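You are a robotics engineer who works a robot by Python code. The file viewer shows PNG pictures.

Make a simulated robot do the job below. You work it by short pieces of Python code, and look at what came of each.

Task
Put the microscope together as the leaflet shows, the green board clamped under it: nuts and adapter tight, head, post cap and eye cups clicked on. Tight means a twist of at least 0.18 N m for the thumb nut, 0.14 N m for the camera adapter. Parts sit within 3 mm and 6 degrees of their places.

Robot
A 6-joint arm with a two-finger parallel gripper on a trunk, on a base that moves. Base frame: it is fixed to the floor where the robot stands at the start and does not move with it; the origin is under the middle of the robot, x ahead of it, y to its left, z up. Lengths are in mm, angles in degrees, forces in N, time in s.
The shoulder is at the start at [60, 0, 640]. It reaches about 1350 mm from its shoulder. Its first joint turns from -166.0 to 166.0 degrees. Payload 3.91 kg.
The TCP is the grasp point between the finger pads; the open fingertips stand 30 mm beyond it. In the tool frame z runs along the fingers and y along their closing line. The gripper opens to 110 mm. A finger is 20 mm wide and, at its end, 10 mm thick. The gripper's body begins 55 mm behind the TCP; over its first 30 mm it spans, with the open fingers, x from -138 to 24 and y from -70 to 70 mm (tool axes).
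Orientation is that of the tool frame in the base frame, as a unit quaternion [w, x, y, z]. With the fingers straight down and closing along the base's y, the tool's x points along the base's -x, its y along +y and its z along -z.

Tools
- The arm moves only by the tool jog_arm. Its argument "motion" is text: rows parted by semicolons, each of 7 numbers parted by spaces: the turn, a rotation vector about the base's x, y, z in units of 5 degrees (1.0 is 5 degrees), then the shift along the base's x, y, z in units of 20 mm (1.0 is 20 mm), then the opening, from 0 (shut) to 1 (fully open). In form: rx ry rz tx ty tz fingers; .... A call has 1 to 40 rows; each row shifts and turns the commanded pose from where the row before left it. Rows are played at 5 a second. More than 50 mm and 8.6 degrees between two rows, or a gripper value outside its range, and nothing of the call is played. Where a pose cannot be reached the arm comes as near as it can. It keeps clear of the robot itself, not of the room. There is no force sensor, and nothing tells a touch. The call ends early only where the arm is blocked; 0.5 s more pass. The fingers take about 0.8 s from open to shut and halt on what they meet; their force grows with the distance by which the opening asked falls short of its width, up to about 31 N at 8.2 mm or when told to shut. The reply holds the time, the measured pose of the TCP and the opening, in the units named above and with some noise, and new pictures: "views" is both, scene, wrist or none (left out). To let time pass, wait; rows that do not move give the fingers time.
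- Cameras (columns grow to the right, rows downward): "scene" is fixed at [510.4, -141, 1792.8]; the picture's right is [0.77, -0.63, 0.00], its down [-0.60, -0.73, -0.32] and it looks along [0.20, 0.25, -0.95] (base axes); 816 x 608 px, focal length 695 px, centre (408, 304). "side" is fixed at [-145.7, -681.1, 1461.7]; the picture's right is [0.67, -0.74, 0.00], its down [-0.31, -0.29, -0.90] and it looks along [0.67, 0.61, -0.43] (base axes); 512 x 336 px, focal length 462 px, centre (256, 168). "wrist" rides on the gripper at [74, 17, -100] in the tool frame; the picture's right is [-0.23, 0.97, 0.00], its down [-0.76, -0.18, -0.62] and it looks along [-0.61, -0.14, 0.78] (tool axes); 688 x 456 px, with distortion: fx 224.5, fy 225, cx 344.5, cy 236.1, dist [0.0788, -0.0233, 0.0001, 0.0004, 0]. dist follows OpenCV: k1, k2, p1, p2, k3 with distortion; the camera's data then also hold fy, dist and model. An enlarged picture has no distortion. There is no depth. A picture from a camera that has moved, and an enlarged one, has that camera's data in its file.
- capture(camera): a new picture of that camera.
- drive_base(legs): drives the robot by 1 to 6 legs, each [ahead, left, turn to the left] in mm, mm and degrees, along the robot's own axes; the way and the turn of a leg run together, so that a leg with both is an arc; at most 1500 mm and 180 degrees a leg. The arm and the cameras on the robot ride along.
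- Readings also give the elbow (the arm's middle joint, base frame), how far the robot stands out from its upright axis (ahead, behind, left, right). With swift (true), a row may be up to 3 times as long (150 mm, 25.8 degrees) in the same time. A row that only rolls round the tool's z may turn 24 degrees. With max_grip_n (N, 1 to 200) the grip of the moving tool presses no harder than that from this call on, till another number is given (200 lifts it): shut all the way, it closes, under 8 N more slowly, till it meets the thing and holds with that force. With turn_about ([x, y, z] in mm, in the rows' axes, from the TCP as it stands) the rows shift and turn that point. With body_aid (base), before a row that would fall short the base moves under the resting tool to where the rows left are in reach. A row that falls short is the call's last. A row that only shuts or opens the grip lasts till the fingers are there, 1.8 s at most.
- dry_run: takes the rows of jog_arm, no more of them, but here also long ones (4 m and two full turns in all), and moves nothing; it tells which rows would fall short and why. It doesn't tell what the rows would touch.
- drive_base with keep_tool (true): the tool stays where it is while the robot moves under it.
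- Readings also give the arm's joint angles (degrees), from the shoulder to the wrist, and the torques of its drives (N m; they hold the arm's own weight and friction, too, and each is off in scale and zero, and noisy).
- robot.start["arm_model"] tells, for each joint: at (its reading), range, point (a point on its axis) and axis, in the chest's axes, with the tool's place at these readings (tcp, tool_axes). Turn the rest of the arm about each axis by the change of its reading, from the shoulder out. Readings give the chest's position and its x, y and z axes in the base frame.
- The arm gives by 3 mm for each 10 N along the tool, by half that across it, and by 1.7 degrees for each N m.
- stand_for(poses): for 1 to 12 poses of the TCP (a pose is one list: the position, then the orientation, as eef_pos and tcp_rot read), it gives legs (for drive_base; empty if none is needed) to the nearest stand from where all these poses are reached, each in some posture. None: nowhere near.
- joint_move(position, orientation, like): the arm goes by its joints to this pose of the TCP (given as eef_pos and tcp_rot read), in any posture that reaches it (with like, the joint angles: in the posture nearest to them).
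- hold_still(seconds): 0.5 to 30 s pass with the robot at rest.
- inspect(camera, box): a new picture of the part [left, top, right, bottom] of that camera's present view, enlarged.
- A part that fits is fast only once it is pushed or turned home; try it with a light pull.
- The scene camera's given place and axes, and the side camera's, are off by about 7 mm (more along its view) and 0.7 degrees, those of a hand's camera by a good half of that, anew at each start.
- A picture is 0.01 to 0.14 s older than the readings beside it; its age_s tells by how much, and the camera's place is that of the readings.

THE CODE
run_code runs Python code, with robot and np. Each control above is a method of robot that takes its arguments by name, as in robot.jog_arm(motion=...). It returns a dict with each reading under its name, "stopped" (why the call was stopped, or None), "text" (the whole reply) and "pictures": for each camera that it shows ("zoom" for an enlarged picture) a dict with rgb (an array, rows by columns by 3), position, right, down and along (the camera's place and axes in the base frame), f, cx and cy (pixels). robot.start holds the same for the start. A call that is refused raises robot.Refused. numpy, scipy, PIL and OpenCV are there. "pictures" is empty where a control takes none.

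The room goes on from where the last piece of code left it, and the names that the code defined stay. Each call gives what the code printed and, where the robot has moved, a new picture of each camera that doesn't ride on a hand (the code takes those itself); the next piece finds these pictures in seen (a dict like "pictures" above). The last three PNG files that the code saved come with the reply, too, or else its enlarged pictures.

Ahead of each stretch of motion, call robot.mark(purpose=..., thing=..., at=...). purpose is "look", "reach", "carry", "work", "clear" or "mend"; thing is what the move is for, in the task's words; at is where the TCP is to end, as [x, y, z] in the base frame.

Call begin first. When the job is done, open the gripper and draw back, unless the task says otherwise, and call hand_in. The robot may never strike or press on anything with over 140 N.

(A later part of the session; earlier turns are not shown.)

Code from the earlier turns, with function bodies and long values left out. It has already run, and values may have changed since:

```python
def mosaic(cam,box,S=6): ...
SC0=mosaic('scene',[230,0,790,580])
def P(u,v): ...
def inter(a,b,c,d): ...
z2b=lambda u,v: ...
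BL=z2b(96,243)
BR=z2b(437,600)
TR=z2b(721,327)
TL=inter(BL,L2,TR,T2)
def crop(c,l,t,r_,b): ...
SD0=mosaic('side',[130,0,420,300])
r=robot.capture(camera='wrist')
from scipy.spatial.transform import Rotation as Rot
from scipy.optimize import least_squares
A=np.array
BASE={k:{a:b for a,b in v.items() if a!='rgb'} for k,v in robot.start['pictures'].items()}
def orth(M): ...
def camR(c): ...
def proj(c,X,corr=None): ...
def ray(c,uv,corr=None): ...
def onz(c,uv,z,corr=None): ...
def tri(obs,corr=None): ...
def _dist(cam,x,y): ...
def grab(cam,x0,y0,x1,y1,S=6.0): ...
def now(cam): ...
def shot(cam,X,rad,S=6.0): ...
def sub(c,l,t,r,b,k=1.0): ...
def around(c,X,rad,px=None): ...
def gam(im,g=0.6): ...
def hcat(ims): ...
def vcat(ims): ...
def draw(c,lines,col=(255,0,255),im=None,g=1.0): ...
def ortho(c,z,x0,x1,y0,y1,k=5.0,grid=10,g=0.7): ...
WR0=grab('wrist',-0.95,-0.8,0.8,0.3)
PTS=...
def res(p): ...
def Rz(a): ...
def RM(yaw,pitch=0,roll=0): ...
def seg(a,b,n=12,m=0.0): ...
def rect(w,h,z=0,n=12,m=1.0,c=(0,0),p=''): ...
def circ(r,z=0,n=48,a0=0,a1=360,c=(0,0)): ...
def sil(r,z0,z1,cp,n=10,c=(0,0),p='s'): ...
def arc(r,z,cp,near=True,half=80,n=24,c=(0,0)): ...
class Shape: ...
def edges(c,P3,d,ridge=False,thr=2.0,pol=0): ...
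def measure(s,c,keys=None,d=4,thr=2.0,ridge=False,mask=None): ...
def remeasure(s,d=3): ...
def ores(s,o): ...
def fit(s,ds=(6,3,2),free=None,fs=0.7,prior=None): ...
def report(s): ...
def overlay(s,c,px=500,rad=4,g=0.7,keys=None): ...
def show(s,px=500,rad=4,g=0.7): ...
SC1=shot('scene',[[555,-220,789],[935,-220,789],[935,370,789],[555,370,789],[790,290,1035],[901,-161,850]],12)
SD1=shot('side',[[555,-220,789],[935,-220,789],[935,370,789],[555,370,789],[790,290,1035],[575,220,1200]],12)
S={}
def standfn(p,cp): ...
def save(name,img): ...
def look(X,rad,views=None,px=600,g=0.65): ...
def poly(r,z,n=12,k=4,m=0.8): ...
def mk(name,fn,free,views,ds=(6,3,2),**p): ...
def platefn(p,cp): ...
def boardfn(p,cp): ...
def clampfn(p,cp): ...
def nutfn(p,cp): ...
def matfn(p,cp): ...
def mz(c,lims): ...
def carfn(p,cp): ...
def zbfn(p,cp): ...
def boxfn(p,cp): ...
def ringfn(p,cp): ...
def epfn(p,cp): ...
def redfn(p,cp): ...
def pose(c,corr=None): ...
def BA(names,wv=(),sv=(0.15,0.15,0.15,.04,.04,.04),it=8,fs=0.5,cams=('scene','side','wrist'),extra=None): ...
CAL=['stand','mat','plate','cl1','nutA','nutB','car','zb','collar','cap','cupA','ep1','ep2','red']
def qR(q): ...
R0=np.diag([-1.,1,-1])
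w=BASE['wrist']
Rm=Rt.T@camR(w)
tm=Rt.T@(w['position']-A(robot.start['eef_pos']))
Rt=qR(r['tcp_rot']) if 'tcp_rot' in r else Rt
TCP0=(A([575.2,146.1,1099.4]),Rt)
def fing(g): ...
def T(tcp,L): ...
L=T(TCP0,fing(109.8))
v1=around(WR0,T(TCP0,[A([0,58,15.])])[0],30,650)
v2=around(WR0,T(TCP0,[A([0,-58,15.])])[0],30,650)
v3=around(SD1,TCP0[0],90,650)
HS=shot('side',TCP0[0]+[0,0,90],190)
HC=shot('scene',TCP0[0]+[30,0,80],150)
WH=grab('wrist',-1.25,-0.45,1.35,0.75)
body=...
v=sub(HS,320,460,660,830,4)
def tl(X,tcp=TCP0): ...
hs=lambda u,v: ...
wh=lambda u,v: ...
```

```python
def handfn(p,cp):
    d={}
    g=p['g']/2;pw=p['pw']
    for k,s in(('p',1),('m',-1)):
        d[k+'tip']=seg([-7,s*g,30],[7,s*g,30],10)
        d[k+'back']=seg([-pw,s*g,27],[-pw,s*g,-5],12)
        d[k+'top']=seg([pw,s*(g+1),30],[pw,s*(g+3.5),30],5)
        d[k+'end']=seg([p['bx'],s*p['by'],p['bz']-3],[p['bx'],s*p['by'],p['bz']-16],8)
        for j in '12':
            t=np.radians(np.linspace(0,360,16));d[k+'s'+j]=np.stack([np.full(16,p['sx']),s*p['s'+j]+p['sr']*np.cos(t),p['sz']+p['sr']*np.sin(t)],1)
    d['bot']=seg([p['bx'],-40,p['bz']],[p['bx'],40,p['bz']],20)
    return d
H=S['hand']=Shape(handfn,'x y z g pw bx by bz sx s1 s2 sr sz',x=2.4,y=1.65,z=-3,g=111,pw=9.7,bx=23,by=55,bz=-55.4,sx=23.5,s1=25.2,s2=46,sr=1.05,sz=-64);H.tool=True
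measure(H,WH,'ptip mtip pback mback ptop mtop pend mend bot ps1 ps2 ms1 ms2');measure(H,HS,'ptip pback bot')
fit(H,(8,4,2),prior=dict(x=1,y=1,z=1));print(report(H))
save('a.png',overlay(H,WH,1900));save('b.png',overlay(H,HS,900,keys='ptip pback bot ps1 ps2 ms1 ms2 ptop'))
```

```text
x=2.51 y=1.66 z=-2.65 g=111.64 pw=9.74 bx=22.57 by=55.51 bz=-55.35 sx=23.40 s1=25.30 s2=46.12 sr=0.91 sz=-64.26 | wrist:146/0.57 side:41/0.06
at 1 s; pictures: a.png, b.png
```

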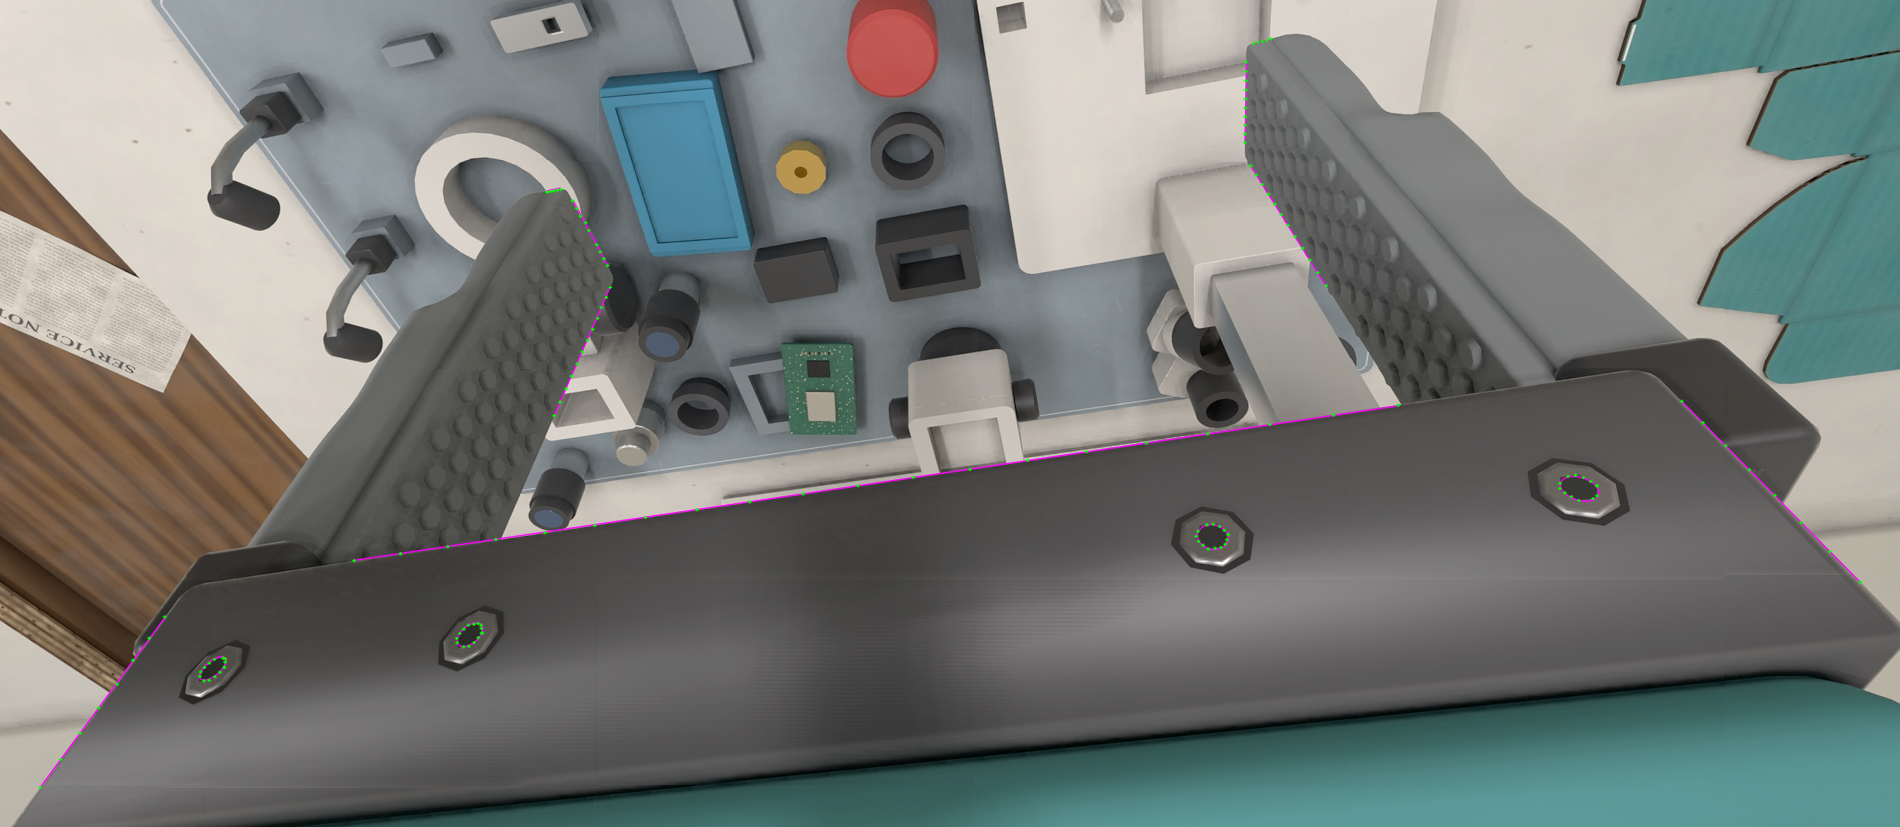

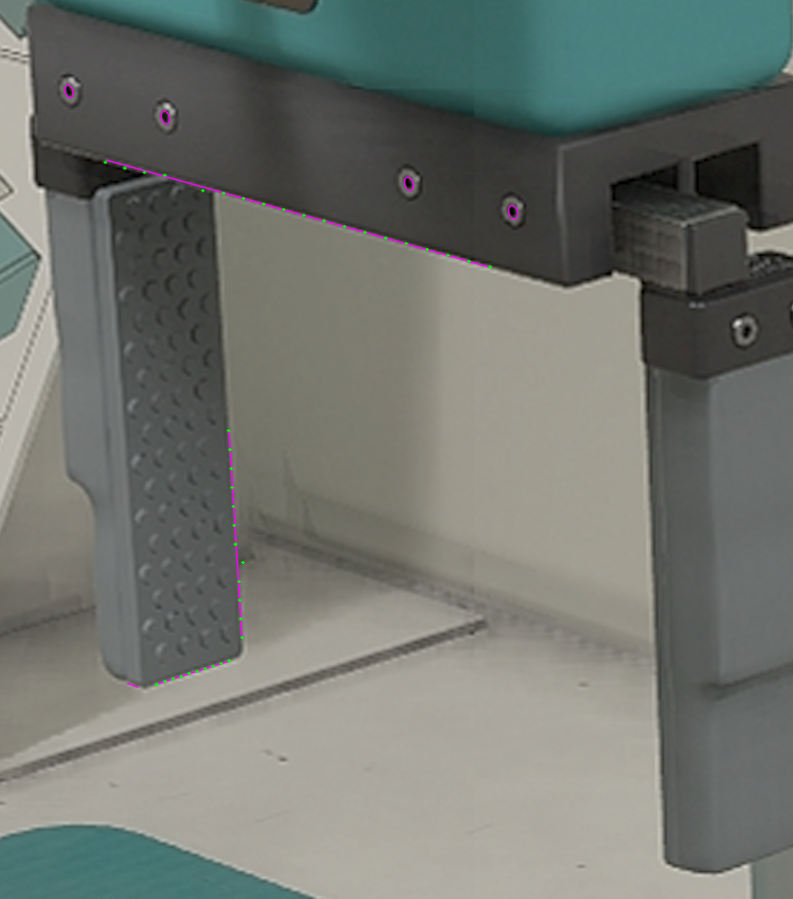

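```python
H.free+=['yaw','pitch','roll'];H.prior={k:(0,0.05) for k in('x','y','z','yaw','pitch','roll')}
measure(H,HS,'ptip pback bot ptop',d=2)
BA(CAL+['hand'],it=8,fs=1.0)
for n in CAL+['hand']: remeasure(S[n],2)
BA(CAL+['hand'],it=5)
for n in S:
    if n not in CAL+['hand']:
        S[n].p['x']-=4;
for n in ['hand','stand','mat','plate']: print(n,report(S[n]))
# leaflet corners
def b2(c,name,u,v): 
    b=BASE[name];return (c['cx']+(u-b['cx'])*c['f']/b['f'],c['cy']+(v-b['cy'])*c['f']/b['f'])
for nm,a,b in (('BL',BL,(763/6+130,940/6)),('BR',BR,(1372/6+130,1162/6)),('TR',TR,(393.5,100.5)),('TL',TL,(936/6+130,457/6))):
    print(nm,tri([(SC1,b2(SC1,'scene',*a)),(SD1,b2(SD1,'side',*b))]))
print('post',tri(PTS['postFR']))
print('lamp neck top',tri([(SC0,(700+878,2100+905)),(SD0,(100+1057,800+577))]),tri([(SC0,(700+1170,2100+655)),(SD0,(100+1180,800+493))]))
```

```text
median resid px 0.1 last step 0.002
scene [ 7.02  1.56 -3.8   0.42  0.12  0.38] +- [0.96 0.89 1.63 0.05 0.05 0.06]
side [-1.89  1.17  3.22 -0.34 -0.04  0.2 ] +- [1.26 0.61 2.42 0.03 0.06 0.03]
wrist [-0.62 -0.24  4.01  0.21 -0.1  -0.17] +- [0.12 0.11 0.38 0.03 0.04 0.05]
median resid px 0.095 last step 0.016
scene [ 6.91  1.73 -3.61  0.43  0.13  0.38] +- [0.99 0.92 1.76 0.05 0.06 0.06]
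side [-1.92  1.26  3.49 -0.34 -0.04  0.21] +- [1.31 0.63 2.62 0.03 0.06 0.03]
wrist [-0.62 -0.25  4.06  0.2  -0.1  -0.17] +- [0.13 0.11 0.4  0.03 0.05 0.05]
hand x=0.00 y=0.00 z=-0.00 yaw=-0.00 pitch=-0.00 roll=0.00 g=111.68 pw=9.70 bx=22.68 by=55.50 bz=-55.38 sx=23.33 s1=25.39 s2=46.27 sr=0.90 sz=-64.16 | wrist:151/0.32 side:46/0.05
stand x=655.78 y=264.68 z=807.90 yaw=-1.00 pw=100.51 ph=56.59 sw=12.51 sy=86.04 bw=220.09 bh=200.19 bx=35.01 | scene:63/0.06 side:132/0.07 wrist:162/0.15
mat x=749.22 y=70.89 z=787.88 yaw=-1.02 w=361.84 h=570.29 | scene:111/0.05 side:104/0.04 wrist:84/0.10
plate x=699.64 y=-0.37 z=803.13 yaw=-7.87 iw=81.27 ih=44.95 w=99.85 h=56.04 t1=1.41 t=15.29 rw=91.36 | scene:112/0.11 side:83/0.07 wrist:111/0.08
BL (array([980.92408307, 342.51728143, 777.87593986]), array([0.96, 0.96]))
BR (array([973.49431925, -79.17837402, 783.56586789]), array([0.51, 0.51]))
TR (array([1121.61080209,  -82.19279133, 1042.77862616]), array([0.23, 0.23]))
TL (array([1136.02770812,  344.12323294, 1041.91394469]), array([0.16, 0.16]))
post (array([ 784.04077866,  244.92573868, 1027.50849675]), array([0.24, 0.24]))
lamp neck top (array([ 632.40136142, -178.02572808,  863.43593002]), array([0.79, 0.79])) (array([ 717.16970534, -179.68710075,  863.70572631]), array([0.92, 0.92]))
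at 1 s; pictures: none, as the robot has not moved
```

```python
lib4=r'''
def RR(s): return Rot.from_rotvec(np.radians([s[4],s[5],0])).as_matrix()@Rz(s[3])@R0
def state_of(p,R,near,g):
    z=R[:,2];ax=np.cross([0,0,-1.],z);n=np.linalg.norm(ax);rv=ax/n*np.arctan2(n,-z[2]) if n>1e-9 else np.zeros(3)
    M=Rot.from_rotvec(-rv).as_matrix()@R@R0.T;psi=np.degrees(np.arctan2(M[1,0],M[0,0]));psi+=360*np.round((near-psi)/360)
    return A([*p,psi,*np.degrees(rv[:2]),g])
def W(p=None,psi=None,t=None,g=None,v=40,r=0,d=None,w=8): return dict(p=p,psi=psi,t=t,g=g,v=v,r=r,d=d,w=w)
def plan(wps,s0=None,acc=12.):
    s=(CMD if s0 is None else s0).copy();P=[s.copy()]
    for w in wps:
        if w['p'] is not None: s[:3]=w['p']
        if w['d'] is not None: s[:3]+=w['d']
        if w['psi'] is not None: s[3]=w['psi']
        if w['t'] is not None: s[4:6]=w['t']
        if w['g'] is not None: s[6]=w['g']
        P.append(s.copy())
    def L(a,b): return max(np.linalg.norm(b[:3]-a[:3]),np.linalg.norm(b[3:6]-a[3:6])*5,abs(b[6]-a[6])*1.6,1e-6)
    pts=[P[0]];vs=[wps[0]['v']];ws=[wps[0]['w']]
    for i,w in enumerate(wps):
        a,b=P[i],P[i+1];cur=pts[-1]
        if i+1<len(wps) and w['r']>0:
            c=P[i+2];f0=min(w['r']/L(a,b),0.5 if i>0 and wps[i-1]['r']>0 else 1);f1=min(w['r']/L(b,c),0.5)
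            b0=b+(a-b)*f0;b1=b+(c-b)*f1
            for t in np.linspace(0,1,101)[1:]: pts.append(cur+(b0-cur)*t);vs.append(w['v']);ws.append(w['w'])
            for t in np.linspace(0,1,61)[1:]: pts.append((1-t)**2*b0+2*t*(1-t)*b+t*t*b1);vs.append(w['v']+(wps[i+1]['v']-w['v'])*t);ws.append(w['w'])
        else:
            for t in np.linspace(0,1,101)[1:]: pts.append(cur+(b-cur)*t);vs.append(w['v']);ws.append(w['w'])
    pts=A(pts);vs=A(vs,float);D=np.diff(pts,axis=0)
    dl=np.maximum.reduce([np.linalg.norm(D[:,:3],axis=1),np.linalg.norm(D[:,3:6],axis=1)*40/A(ws[1:]),abs(D[:,6])*1.6])+1e-9
    v=vs.copy();v[0]=min(v[0],acc*.7);v[-1]=min(v[-1],acc*.4)
    for i in range(1,len(v)): v[i]=min(v[i],np.sqrt(v[i-1]**2+2*acc*dl[i-1]))
    for i in range(len(v)-2,-1,-1): v[i]=min(v[i],np.sqrt(v[i+1]**2+2*acc*dl[i]))
    tt=np.r_[0,np.cumsum(dl/(0.5*(v[1:]+v[:-1])))];n=max(1,int(np.ceil(tt[-1]-1e-6)))
    ts=np.linspace(0,tt[-1],n+1)[1:]
    return np.stack([np.interp(ts,tt,pts[:,k]) for k in range(7)],1)
def rows(states,s0):
    o=[];a=s0
    for b in states:
        rv=np.degrees(Rot.from_matrix(RR(b)@RR(a).T).as_rotvec())/5;d=(b[:3]-a[:3])/20
        o.append(' '.join('%.5f'%x for x in(*rv,*d,min(1,max(0,b[6]/110)))));a=b
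    return o
def upd(r):
    global LAST,TCP,MEAS
    LAST=r;TCP=(A(r['eef_pos'],float),qR(r['tcp_rot']));MEAS=state_of(*TCP,CMD[3],r['finger_gap'])
    LOG.append((r['time_s'],CMD.copy(),MEAS.copy(),A(r['joint angles']),A(r['joint torques'])))
def status(): print('t=%.1f'%LAST['time_s'],'meas',MEAS.round(2).tolist(),'err',(MEAS-CMD)[:6].round(2).tolist(),'tq',LAST['joint torques'],'j6',LAST['joint angles'][6],LAST['stopped'] or '')
def play(states,quiet=False,**kw):
    global CMD
    for i in range(0,len(states),40):
        ch=states[i:i+40];r=robot.jog_arm(motion='; '.join(rows(ch,CMD)),**kw);CMD=A(ch[-1],float).copy();upd(r)
        if r['stopped']: print(r['text']);status();raise RuntimeError('stopped')
    if not quiet: status()
def go(*wps,quiet=False,**kw): play(plan(list(wps)),quiet,**kw)
def grip(g,n=None,quiet=False):
    s=CMD.copy();s[6]=g;play([s],quiet,**({} if n is None else dict(max_grip_n=n)))
def mark(purpose,thing,at): robot.mark(purpose=purpose,thing=thing,at=[float(round(a,1)) for a in at[:3]])
def boxpts(lo,hi,st=6):
    ax=[np.linspace(a,b,max(2,int((b-a)/st)+1)) for a,b in zip(lo,hi)];G=np.stack(np.meshgrid(*ax,indexing='ij'),-1).reshape(-1,3)
    return G[(np.isclose(G,lo)|np.isclose(G,hi)).any(1)]
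_cam=boxpts([-18,-16,-36],[18,16,0])@Rm.T+[71,16.2,-97.8]
_fl=np.concatenate([circ(40,z,24) for z in range(-160,-100,12)]+[circ(62,z,30) for z in range(-260,-150,15)])
FIX={'body':boxpts([-24,-56,-105],[24,56,-55]),'copper':boxpts([-138,-52,-150],[-62,52,-55],8),'cam':np.r_[_cam,seg([84,19,-125],[35,8,-135],8)],'wrist':_fl}
def handpts(g):
    d=dict(FIX);f=np.r_[boxpts([-10,g/2,5],[10,g/2+10,30],5),boxpts([-10,g/2,-55],[10,g/2+15,5],5)];d['fing']=np.r_[f,f*[1,-1,1]];return d
def sdbox(c,size,yaw=0,R=None):
    c=A(c,float);h=A(size)/2;R=Rz(yaw) if R is None else R
    def f(X):
        q=abs((X-c)@R)-h;return np.linalg.norm(np.maximum(q,0),axis=1)+np.minimum(q.max(1),0)
    return f
def sdcyl(a,b,r):
    a=A(a,float);b=A(b,float);L=np.linalg.norm(b-a);u=(b-a)/L
    def f(X):
        t=(X-a)@u;q=np.stack([np.linalg.norm(X-a-t[:,None]*u,axis=1)-r,abs(t-L/2)-L/2],1);return np.linalg.norm(np.maximum(q,0),axis=1)+np.minimum(q.max(1),0)
    return f
def clear(states,skip=(),lim=12,held=None,s0=None):
    states=np.atleast_2d(states);best={}
    if len(states)>1 or s0 is not None:
        a=np.r_[[CMD if s0 is None else s0],states];states=np.concatenate([a[:-1]+(a[1:]-a[:-1])*t for t in(1/3,2/3,1)])
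    for s in states:
        R=RR(s);hp=handpts(max(s[6],0) if held is None else max(s[6],held[1]))
        if held is not None: hp['held']=held[0]
        for k,Pn in hp.items():
            X=Pn@R.T+s[:3];c=X.mean(0,keepdims=True);rad=np.linalg.norm(X-c,axis=1).max()
            for n,f in OBS.items():
                if n.split('.')[0] in skip or n in skip or f(c)[0]>rad+lim: continue
                d=f(X).min()
                if d<best.get((k,n),(lim,))[0]: best[(k,n)]=(d,s)
    print('clearance:',', '.join('%s-%s %.1f@%s'%(k,n,d,s[:4].round().astype(int).tolist()) for (k,n),(d,s) in sorted(best.items(),key=lambda e:e[1][0])) or 'all >%d'%lim)
def dry(states): print(robot.dry_run(motion='; '.join(rows(states[:40],CMD)))['text'])
'''
open('lib4.py','w').write(lib4);exec(lib4)
LOG=[];CMD=A([575.3,146.0,1099.4,0,0,0,110.]);CMD[4:6]=state_of(*TCP0,0,0)[4:6];print(CMD)
for n in('board','cl2','cupB'):
    p=S[n].p;p['x']+=4+0.0;p['y']-=2.1;p['z']-=3.3;fit(S[n],(4,2));print(n,report(S[n]))
def xyz(n,l=(0,0,0)):
    t,R=S[n].frame();return t+R@A(l,float)
ZM=S['mat'].p['z'];YW=S['stand'].p['yaw']
def upbox(n,w,h,l=(0,0,0),z0=None):
    c=xyz(n,l);z0=ZM if z0 is None else z0;return sdbox([c[0],c[1],(c[2]+z0)/2],[w,h,c[2]-z0],S[n].p['yaw'])
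def upcyl(c,r,z0=None): return sdcyl([c[0],c[1],ZM if z0 is None else z0],c,r)
OBS={'mat':sdbox([850,200,ZM-20],[620,1200,40]),'stand':upbox('stand',220,200,(35,0,0)),'postblock':upbox('stand',40,52,(117,0,80)),'post':upbox('stand',24,36,(117,0,220)),
'studL':upcyl(xyz('stand',(0,42,25)),3),'studR':upcyl(xyz('stand',(0,-42,25)),3),
'plate':upbox('plate',100,56),'board':upbox('board',80,44,(0,0,2)),'cl1':upbox('cl1',42,16,(6,0,0)),'cl2':upbox('cl2',42,16,(6,0,0)),
'nutA':upcyl(xyz('nutA'),13),'nutB':upcyl(xyz('nutB'),13),'car.s':upbox('car',44,56),'car.a':upbox('car',56,80,(-50,0,-15)),'car.r':upcyl(xyz('car',(-117,0,-35)),42),
'zb':upbox('zb',70,58,(5,0,0)),'zb.k':upbox('zb',26,84,(0,0,-12)),'collar':upbox('collar',40,52),'cap':upbox('cap',30,42),'cupA':upcyl(xyz('cupA'),19),'cupB':upcyl(xyz('cupB'),19),
'ep1':upcyl(xyz('ep1'),15),'ep2':upcyl(xyz('ep2'),15),'red':upcyl(xyz('red'),20),'adp':upcyl([871.6,-96,826],15),
'lamp1.a':sdbox([618,-179,825],[20,20,76]),'lamp1.h':sdbox([638,-179,855],[30,19,30]),'lamp2.a':sdbox([703,-180,825],[20,20,76]),'lamp2.h':sdbox([723,-180,855],[30,19,30]),
'head':sdbox([872,272,818],[80,96,60],-27),'blk1':sdbox([625,39,792],[51,28,8]),'blk2':sdbox([610,-105,792],[10,24,8]),'nest':sdbox([868,3,792],[63,56,8]),
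'leaflet':sdbox([1056,131,911],[6,428,304],R=RM(-1.3,30))}
pp=xyz('plate',(0,3,0));PSI=S['plate'].p['yaw']+90
st_=plan([W([pp[0],pp[1],905],PSI,(0,0))]);print(len(st_));clear(st_);dry(st_)
clear(A([pp[0],pp[1],801.7-4.5+30,PSI,0,0,108]),skip=('plate',))
```

```text
[5.75300000e+02 1.46000000e+02 1.09940000e+03 0.00000000e+00
 0.00000000e+00 1.14591521e-01 1.10000000e+02]
board x=869.67 y=25.00 z=796.67 yaw=-13.09 pitch=0.07 roll=0.58 w=80.62 h=43.85 t=-0.61 sw=25.93 sh=17.81 sz=1.87 sx=12.16 sy=0.14 | scene:87/0.21 side:86/0.19 wrist:88/0.24
cl2 x=783.09 y=-174.20 z=794.08 yaw=-169.14 pitch=3.44 w=42.04 h=16.11 ox=6.01 hw=6.78 | scene:56/0.16 side:56/0.15
cupB x=864.53 y=-53.41 z=805.83 ri=13.20 ro=18.97 r2=16.23 t=18.19 | scene:57/0.07 wrist:57/0.12
13
clearance: all >12
every row is in reach
clearance: fing-blk1 3.9@[700, 3, 827, 82], fing-ep1 4.9@[700, 3, 827, 82], fing-mat 9.3@[700, 3, 827, 82]
at 1 s; pictures: scene, side
```

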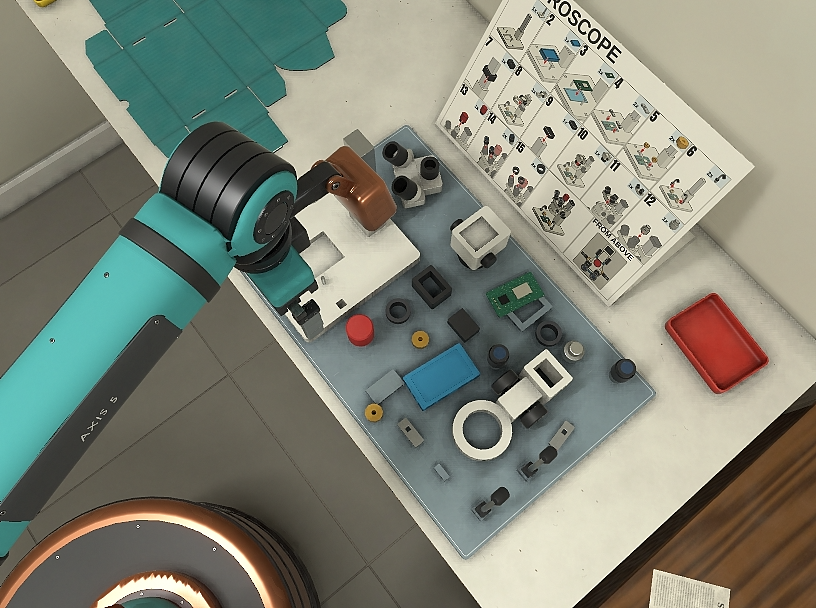

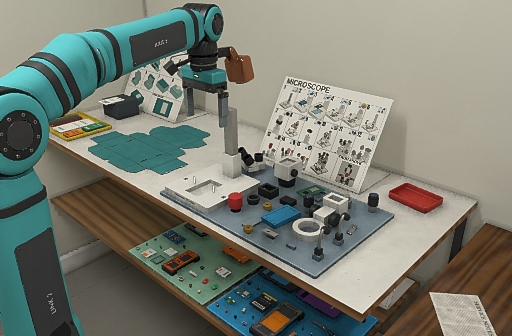

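```python
mark('reach','blue plate',[pp[0],pp[1],827])
go(W([pp[0],pp[1],925],PSI,(0,0),r=40),W([pp[0],pp[1],880],v=25))
print(LAST['text'])
c=now('wrist');Rt=TCP[1];print((Rt.T@camR(c)).T.round(4),Rt.T@(c['position']-TCP[0]))
WR1=grab('wrist',-1.3,-0.95,1.4,0.6);WR1['tcp']=TCP
save('a.png',WR1['rgb'])
```

```text
t=5.1 meas [700.7, 2.8, 881.1, 81.89, 0.1, 0.24, 109.8] err [0.65, 0.19, 1.1, -0.24, 0.1, 0.24] tq [-0.01, -32.14, -0.48, -20.76, 0.24, -0.46, -0.09] j6 -81.7 
time_s: 5.1
eef_pos: [700.7, 2.8, 881.1]
tcp_rot: [-0.001, -0.655, 0.755, 0.002]
finger_gap: 109.8
joint angles: [-0.2, 5.8, 0.0, 103.4, 0.1, 70.9, -81.7]
joint torques: [-0.01, -32.14, -0.48, -20.76, 0.24, -0.46, -0.09]
elbow: [167.3, -1.6, 1224.4]
joints allow a turn about the tool's z of: [250.0, -90.0]
robot x, y, heading: [-2.1, -1.9, 0.2]
stands out: [772.0, 305.0, 305.0, 305.0]
chest position: [61.5, 0.9, 638.5]
chest axes: [[1.0, 0.0, -0.0034], [0.0, 1.0, 0.0], [0.0034, 0.0, 1.0]]
[[-0.227   0.9739 -0.0011]
 [-0.7613 -0.1782 -0.6234]
 [-0.6073 -0.1406  0.7819]] [  73.620418     18.10593701 -100.40432809]
at 5 s; pictures: scene, side, a.png
```

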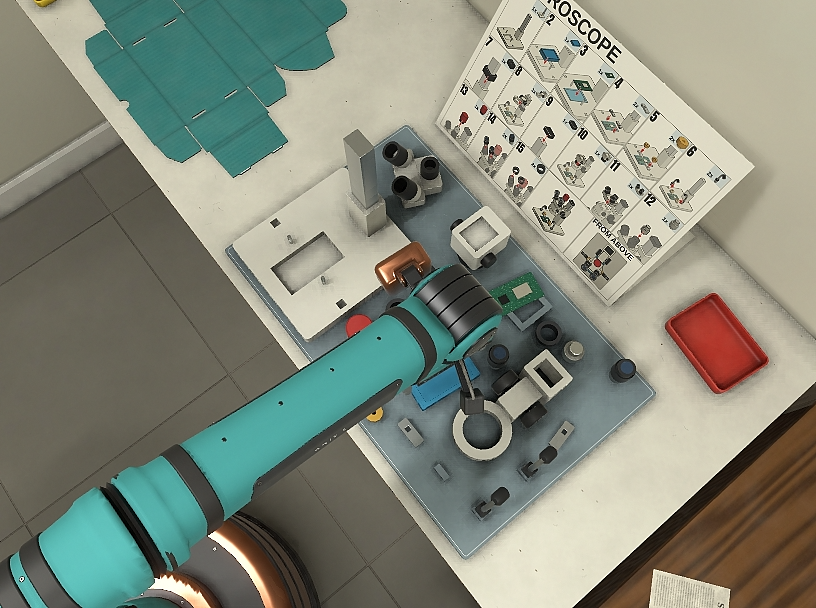

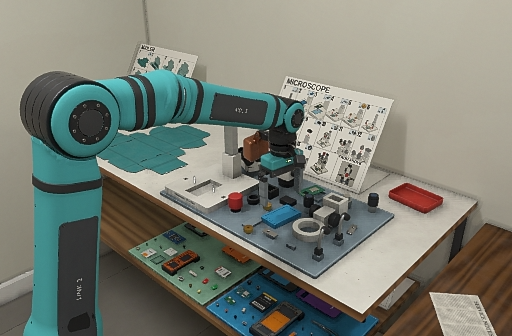

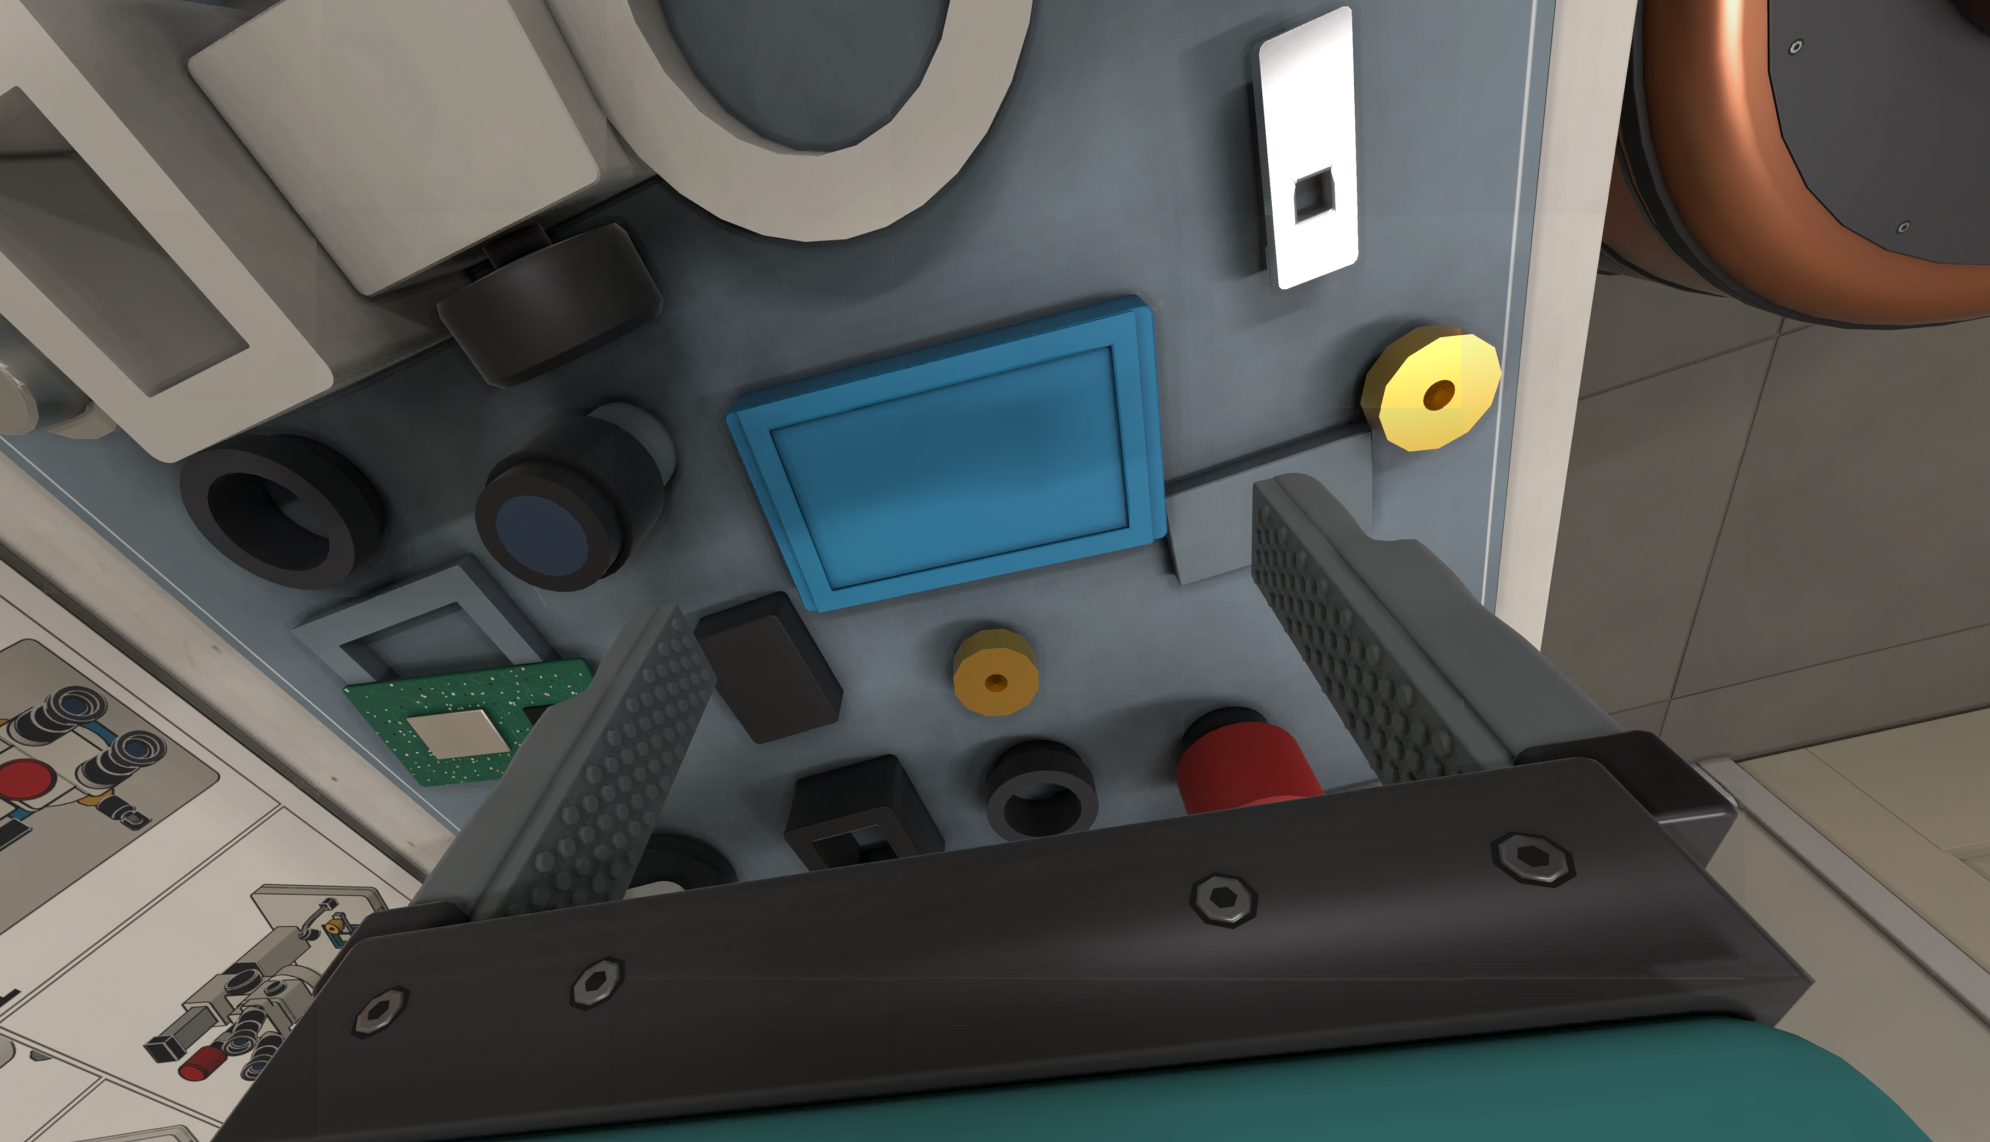

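```python
lib5=r'''
def locate(c,items,ds=(12,6,3,2),keep=False,verbose=True,sig=None):
    """pose of a view from known shapes; items: {name: keys}"""
    c.setdefault('k',np.zeros(6));k=c['k'];sig=A([5,5,5,1,1,1.]) if sig is None else A(sig,float)
    for d in ds:
        for n,ks in items.items(): measure(S[n],c,ks,d)
        ob=[(S[n],o) for n in items for o in S[n].obs if o['c'] is c]
        k0=k.copy()
        def f(x):
            k[:]=x;return np.concatenate([ores(s,o) for s,o in ob]+[x/sig])
        r=least_squares(f,k.copy(),loss='cauchy',f_scale=max(0.6,d/4));f(r.x)
    if verbose: print('view k',k.round(2),' '.join('%s:%d/%.2f'%(n,len(ores(s,o)),np.median(abs(ores(s,o)))) for n,(s,o) in zip(items,ob) if len(ores(s,o))))
    if not keep:
        for n in items: S[n].obs=[o for o in S[n].obs if o['c'] is not c]
def tcp_seen(c):
    """tool pose implied by a located wrist view"""
    p,R=pose(c);Rt=R@MOUNT[1].T;return p-Rt@MOUNT[0],Rt
def set_mount(c):
    global MOUNT
    p,R=pose(c);t,Rh=S['hand'].frame(c);MOUNT=(Rh.T@(p-t),Rh.T@R)
'''
open('lib5.py','w').write(lib5);exec(lib5)
set_mount(WH);print(MOUNT)
it={'plate':'iN iF iL rL rR oN oF bR','nutA':None,'nutB':None,'cl1':None,'car':'ri ro oL oN iL iN iF','cupA':'i o','ep1':'l','cap':'oN oF oL','collar':'oF iF iN iR'}
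locate(WR1,it,keep=True)
ts=tcp_seen(WR1);print(state_of(*ts,82,0).round(2),MEAS.round(2))
SC2=shot('scene',[xyz('stand',(-80,105,0)),xyz('stand',(-80,-105,0)),xyz('stand',(150,105,0)),xyz('stand',(150,-105,0)),xyz('stand',(130,20,225))],10)
SD2=shot('side',[xyz('stand',(-80,105,0)),xyz('stand',(-80,-105,0)),xyz('stand',(150,105,0)),xyz('stand',(130,20,225)),TCP[0]+[60,-60,-40],TCP[0]+[0,0,120]],25);SD2['tcp']=TCP
save('a.png',SC2['rgb']);save('b.png',draw(SD2,T(TCP,fing(109.8)),g=.8))
```

```text
(array([ 71.26730143,  16.76896499, -97.52387214]), array([[-0.22595744, -0.76427775, -0.60400559],
       [ 0.97412843, -0.17465012, -0.14342643],
       [ 0.00412798, -0.62078729,  0.78396818]]))
view k [-0.05  0.36 -0.82 -0.04 -0.05 -0.07] plate:111/0.79 nutA:72/0.31 nutB:72/0.18 cl1:55/0.29 car:85/0.26 cupA:45/0.26 ep1:30/0.34 cap:28/0.38 collar:19/0.29
[7.0035e+02 2.4400e+00 8.8154e+02 8.1920e+01 1.3000e-01 2.6000e-01
 0.0000e+00] [7.007e+02 2.800e+00 8.811e+02 8.189e+01 1.000e-01 2.400e-01 1.098e+02]
at 5 s; pictures: a.png, b.png
```

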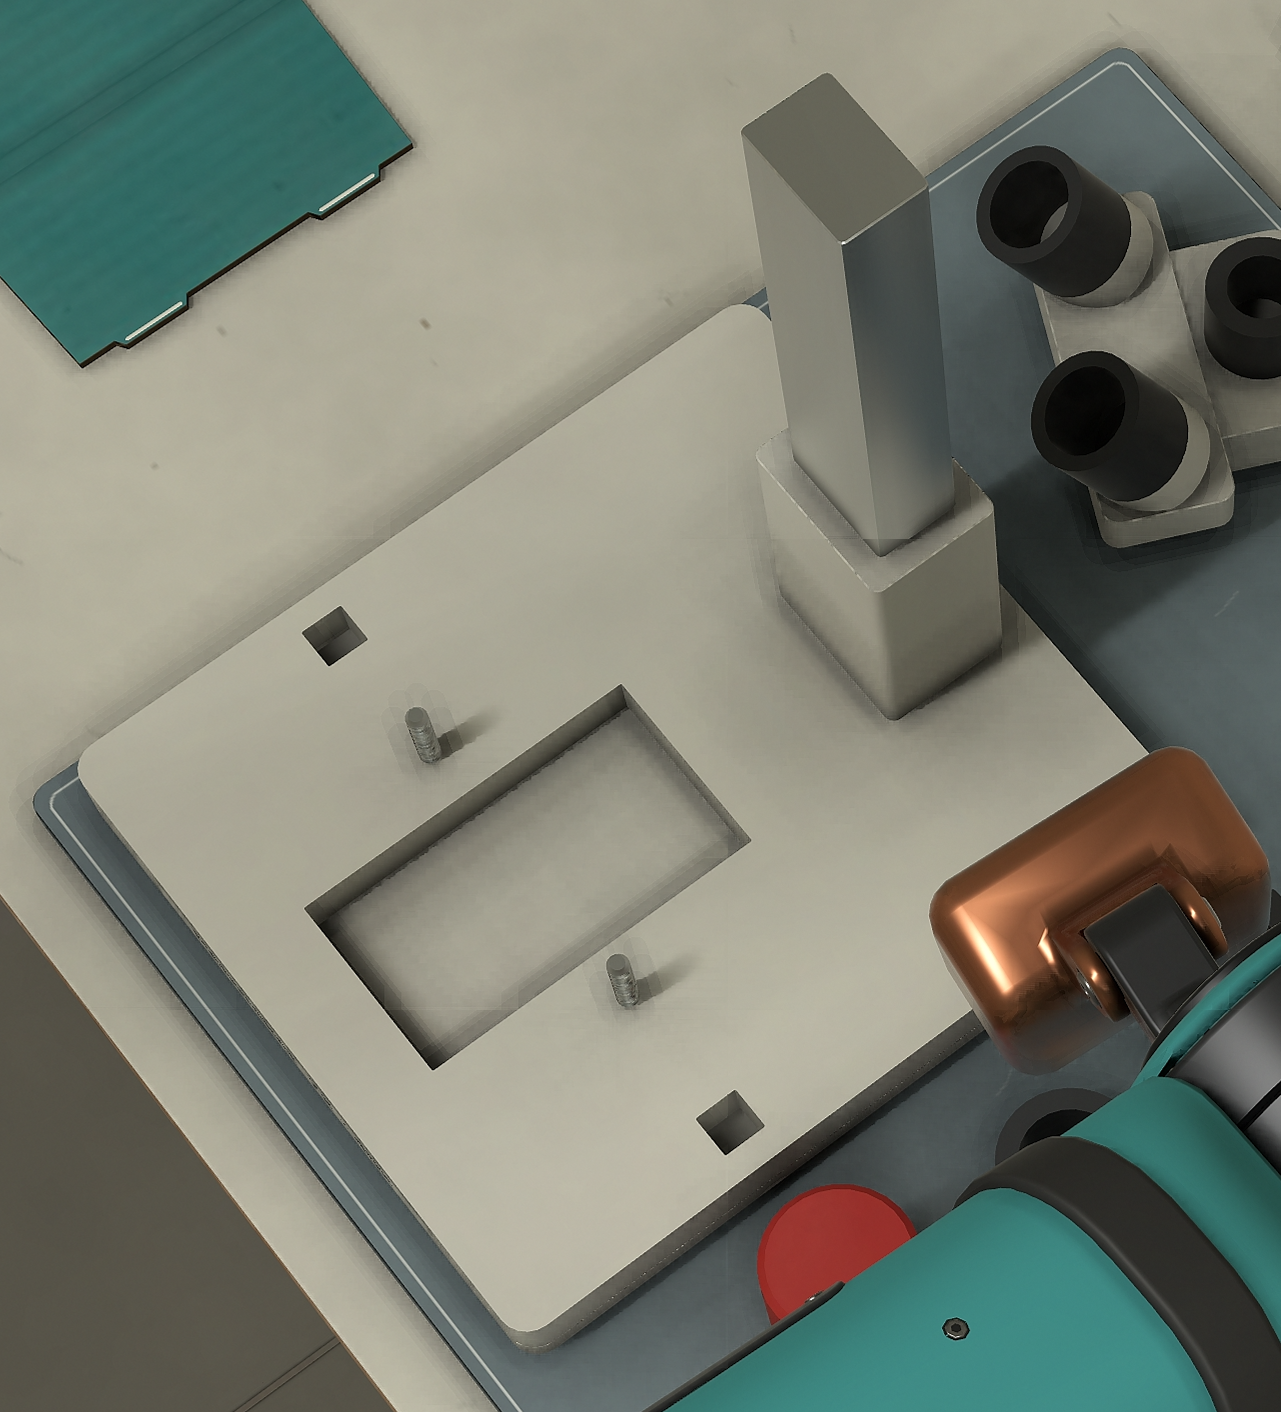

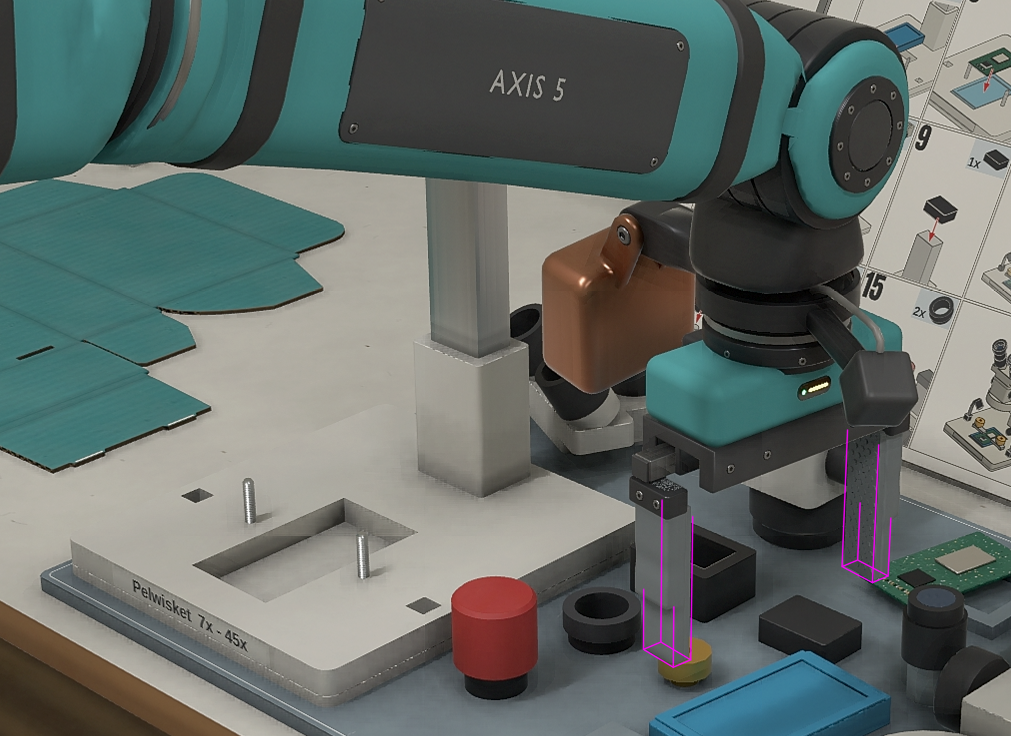

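```python
np.set_printoptions(suppress=True,linewidth=160)
measure(S['stand'],SC2,'pF pN pL pR lF lN lL lR rF rN rL rR bL bF',d=2)
def postfn(p,cp):
    d=rect(p['w'],p['h'],0,10,2,p='o');d.update(rect(p['w'],p['h'],-p['t'],10,2,p='b'));d.update(rect(40,52,-p['t'],10,4,p='k'))
    return d
c=xyz('stand',(117,0,220))
mk('post',postfn,'x y z yaw w h t',[(SC2,'oF oL oN oR bN bR'),(SD1,'oF oR bN bR')],x=c[0],y=c[1],z=c[2],yaw=YW,w=24,h=36,t=140)
def studfn(p,cp):
    d=sil(p['r'],-19,-4,cp,10);d['t']=arc(p['rt'],0,cp,False,60,10);return d
for n,y in(('studL',42),('studR',-42)):
    c=xyz('stand',(0,y,24));mk(n,studfn,'x y z r',[SC2,SD2,WR0],x=c[0],y=c[1],z=c[2],r=3,rt=2.2)
CAL+=['post','hand']
for n in CAL: remeasure(S[n],2)
BA(CAL,wv=[WR1],it=6);set_mount(WH)
for n in('post','studL','studR'): fit(S[n],(2,))
ts,Rs=S['stand'].frame()
for n in('post','studL','studR'):print(n,((xyz(n)-ts)@Rs).round(2),S[n])
for n in ['hand','stand','mat','plate']: print(n,report(S[n]))
print(state_of(*tcp_seen(WR1),82,0).round(2),MEAS.round(2))
save('a.png',vcat([show(S['post'],500),show(S['studL'],300),overlay(S['plate'],WR1,900)]))
```

```text
post x=772.85 y=262.49 z=1027.84 yaw=-1.07 w=23.51 h=35.97 t=143.17 | scene:57/0.17 side:36/0.22
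studL x=656.50 y=307.76 z=831.65 r=2.98 rt=2.20 | scene:30/0.17 side:30/0.14 wrist:29/0.13
studR x=654.97 y=221.69 z=832.10 r=3.02 rt=2.20 | scene:30/0.08 side:28/0.24 wrist:27/0.16
median resid px 0.11 last step 0.018
scene [ 6.83  2.06 -5.71  0.44  0.13  0.37] +- [0.54 0.6  0.57 0.03 0.03 0.05]
side [-1.46  1.22  0.71 -0.35 -0.05  0.21] +- [1.08 0.53 0.74 0.03 0.05 0.02]
wrist [-0.64 -0.17  3.32  0.22 -0.09 -0.18] +- [0.11 0.09 0.24 0.02 0.03 0.04]
  jitter [-0.18  0.02 -0.25 -0.03 -0.04 -0.05]
post [117.34  -0.18 220.54] x=772.94 y=262.85 z=1027.99 yaw=-1.07 w=23.53 h=36.09 t=143.63
studL [-0.01 43.19 23.77] x=656.37 y=308.26 z=831.23 r=3.00 rt=2.20
studR [ -0.03 -43.11  24.22] x=654.84 y=221.97 z=831.68 r=3.03 rt=2.20
hand x=0.03 y=0.01 z=-0.00 yaw=-0.02 pitch=0.01 roll=-0.02 g=112.27 pw=9.75 bx=22.74 by=55.86 bz=-55.71 sx=23.43 s1=25.54 s2=46.53 sr=0.90 sz=-64.57 | wrist:152/0.36 side:45/0.19
stand x=655.62 y=265.08 z=807.45 yaw=-1.00 pw=100.80 ph=56.73 sw=12.56 sy=86.26 bw=220.65 bh=200.66 bx=35.11 | scene:63/0.04 side:132/0.09 wrist:162/0.18 scene:140/0.08
mat x=749.33 y=70.87 z=787.40 yaw=-1.01 w=362.72 h=571.75 | scene:111/0.06 side:104/0.07 wrist:84/0.10
plate x=699.62 y=-0.58 z=802.73 yaw=-7.87 iw=81.47 ih=44.86 w=99.95 h=56.09 t1=1.41 t=15.48 rw=91.55 | scene:112/0.13 side:83/0.06 wrist:111/0.09 wrist:111/0.50
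[700.46   2.45 880.88  81.92   0.13   0.3    0.  ] [700.7    2.8  881.1   81.89   0.1    0.24 109.8 ]
at 5 s; pictures: a.png
```

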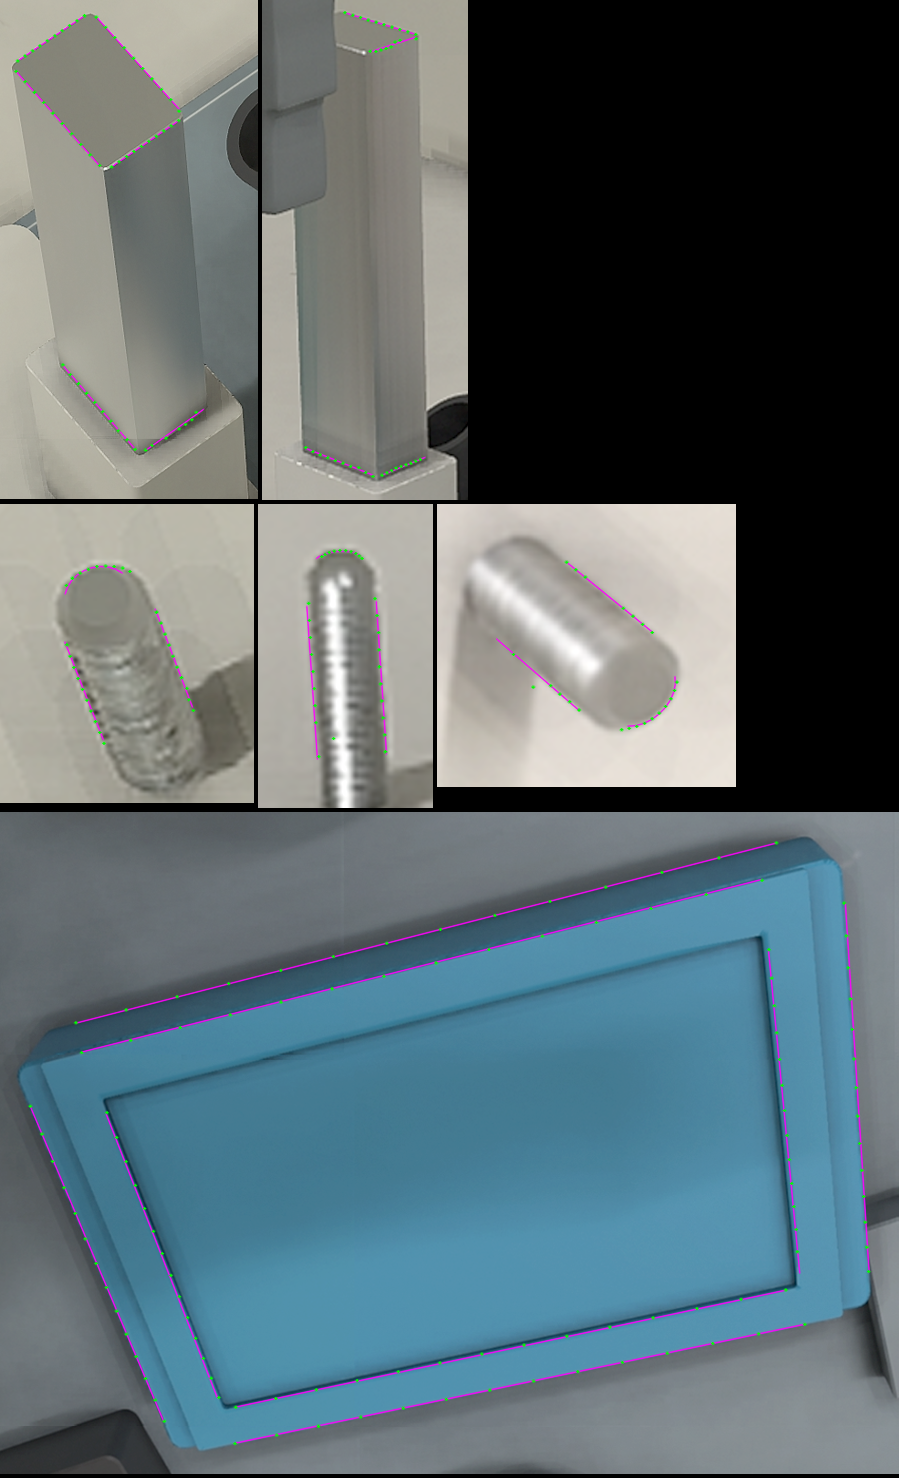

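```python
S['stand'].prior=dict(sy=(86,0.005),bw=(220,0.02),bh=(200,0.02))
BA(CAL,wv=[WR1],it=6,sv=(.6,.6,.6,.05,.05,.05));set_mount(WH)
for n in S:
    if n not in CAL: fit(S[n],(2,))
ts,Rs=S['stand'].frame()
for n in('post','studL','studR'):print(n,((xyz(n)-ts)@Rs).round(2),S[n])
for n in ['hand','stand','mat','plate']: print(n,report(S[n]))
seen_=state_of(*tcp_seen(WR1),82,0);print(seen_.round(2),MEAS.round(2),CMD.round(2))
ZM=S['mat'].p['z'];YW=S['stand'].p['yaw']
```

```text
median resid px 0.105 last step 0.002
scene [ 6.48  1.87 -3.35  0.43  0.15  0.37] +- [0.55 0.6  0.35 0.03 0.03 0.06]
side [-1.95  1.14  3.88 -0.34 -0.04  0.2 ] +- [1.24 0.52 0.5  0.03 0.06 0.03]
wrist [-0.61 -0.27  4.12  0.2  -0.11 -0.18] +- [0.12 0.09 0.22 0.02 0.04 0.05]
  jitter [-0.06  0.44 -0.87 -0.03 -0.02 -0.05]
post [116.97  -0.14 219.96] x=772.66 y=262.38 z=1027.97 yaw=-1.05 w=23.47 h=35.98 t=143.21
studL [-0.02 43.14 23.61] x=656.44 y=307.71 z=831.62 r=2.98 rt=2.20
studR [ -0.02 -42.91  24.03] x=654.94 y=221.67 z=832.04 r=3.00 rt=2.20
hand x=0.00 y=0.00 z=-0.00 yaw=-0.01 pitch=-0.00 roll=0.01 g=111.63 pw=9.70 bx=22.68 by=55.47 bz=-55.34 sx=23.34 s1=25.37 s2=46.23 sr=0.90 sz=-64.12 | wrist:152/0.32 side:45/0.07
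stand x=655.70 y=264.57 z=808.01 yaw=-1.00 pw=100.52 ph=56.56 sw=12.52 sy=86.00 bw=220.00 bh=200.00 bx=35.02 | scene:63/0.03 side:132/0.07 wrist:162/0.19 scene:140/0.05
mat x=749.16 y=70.88 z=788.00 yaw=-1.02 w=361.74 h=570.08 | scene:111/0.06 side:104/0.04 wrist:84/0.12
plate x=699.56 y=-0.32 z=803.30 yaw=-7.87 iw=81.25 ih=44.73 w=99.67 h=55.93 t1=1.42 t=15.45 rw=91.31 | scene:112/0.14 side:83/0.07 wrist:111/0.10 wrist:111/0.48
[700.31   2.48 881.62  81.92   0.13   0.29   0.  ] [700.7    2.8  881.1   81.89   0.1    0.24 109.8 ] [700.05   2.61 880.    82.13   0.     0.   110.  ]
at 5 s; pictures: none, as the robot has not moved
```

```python
OFF=np.r_[(seen_-CMD)[:6],0]
def AW(p=None,psi=None,t=None,**k):
    """waypoint in true coordinates: takes off the last seen offset"""
    return W(None if p is None else A(p,float)-OFF[:3],None if psi is None else psi-OFF[3],None if t is None else A(t,float)-OFF[4:6],**k)
def wview(x0=-1.2,y0=-0.9,x1=1.2,y1=0.35):
    c=grab('wrist',x0,y0,x1,y1);c['tcp']=TCP;return c
def sync(c,items,ds=(10,5,2),keep=False):
    global OFF,SEEN
    locate(c,items,ds,keep=keep);c['tcp']=tcp_seen(c);SEEN=state_of(*c['tcp'],CMD[3],MEAS[6]);OFF=np.r_[(SEEN-CMD)[:6],0]
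    print('seen',SEEN.round(2),'seen-meas',(SEEN-MEAS)[:6].round(2),'seen-cmd',OFF[:6].round(2))
pp=xyz('plate',(0,2.5,0))
go(AW([pp[0],pp[1],827.5],S['plate'].p['yaw']+90,(0,0),v=20))
c=wview();sync(c,{'plate':'iN iF iL rL rR bR','nutA':None,'nutB':None,'cl1':None,'car':'ri ro','cupA':'i o'})
save('a.png',c['rgb'])
```

```text
t=6.5 meas [699.8, 0.8, 828.4, 82.46, -0.16, 0.01, 109.8] err [0.15, -1.48, 2.52, 0.12, -0.03, 0.3] tq [0.73, -33.03, -0.26, -19.76, 0.24, -0.43, -0.06] j6 -82.0 
view k [ 0.84  0.06 -1.22  0.08  0.    0.03] plate:83/0.20 nutA:72/0.27 nutB:58/0.16 cl1:43/0.19 car:37/0.88
seen [698.23   2.08 827.96  82.4   -0.25  -0.07 109.8 ] seen-meas [-1.57  1.28 -0.44 -0.05 -0.09 -0.09] seen-cmd [-1.41 -0.2   2.08  0.06 -0.12  0.21]
at 7 s; pictures: scene, side, a.png
```

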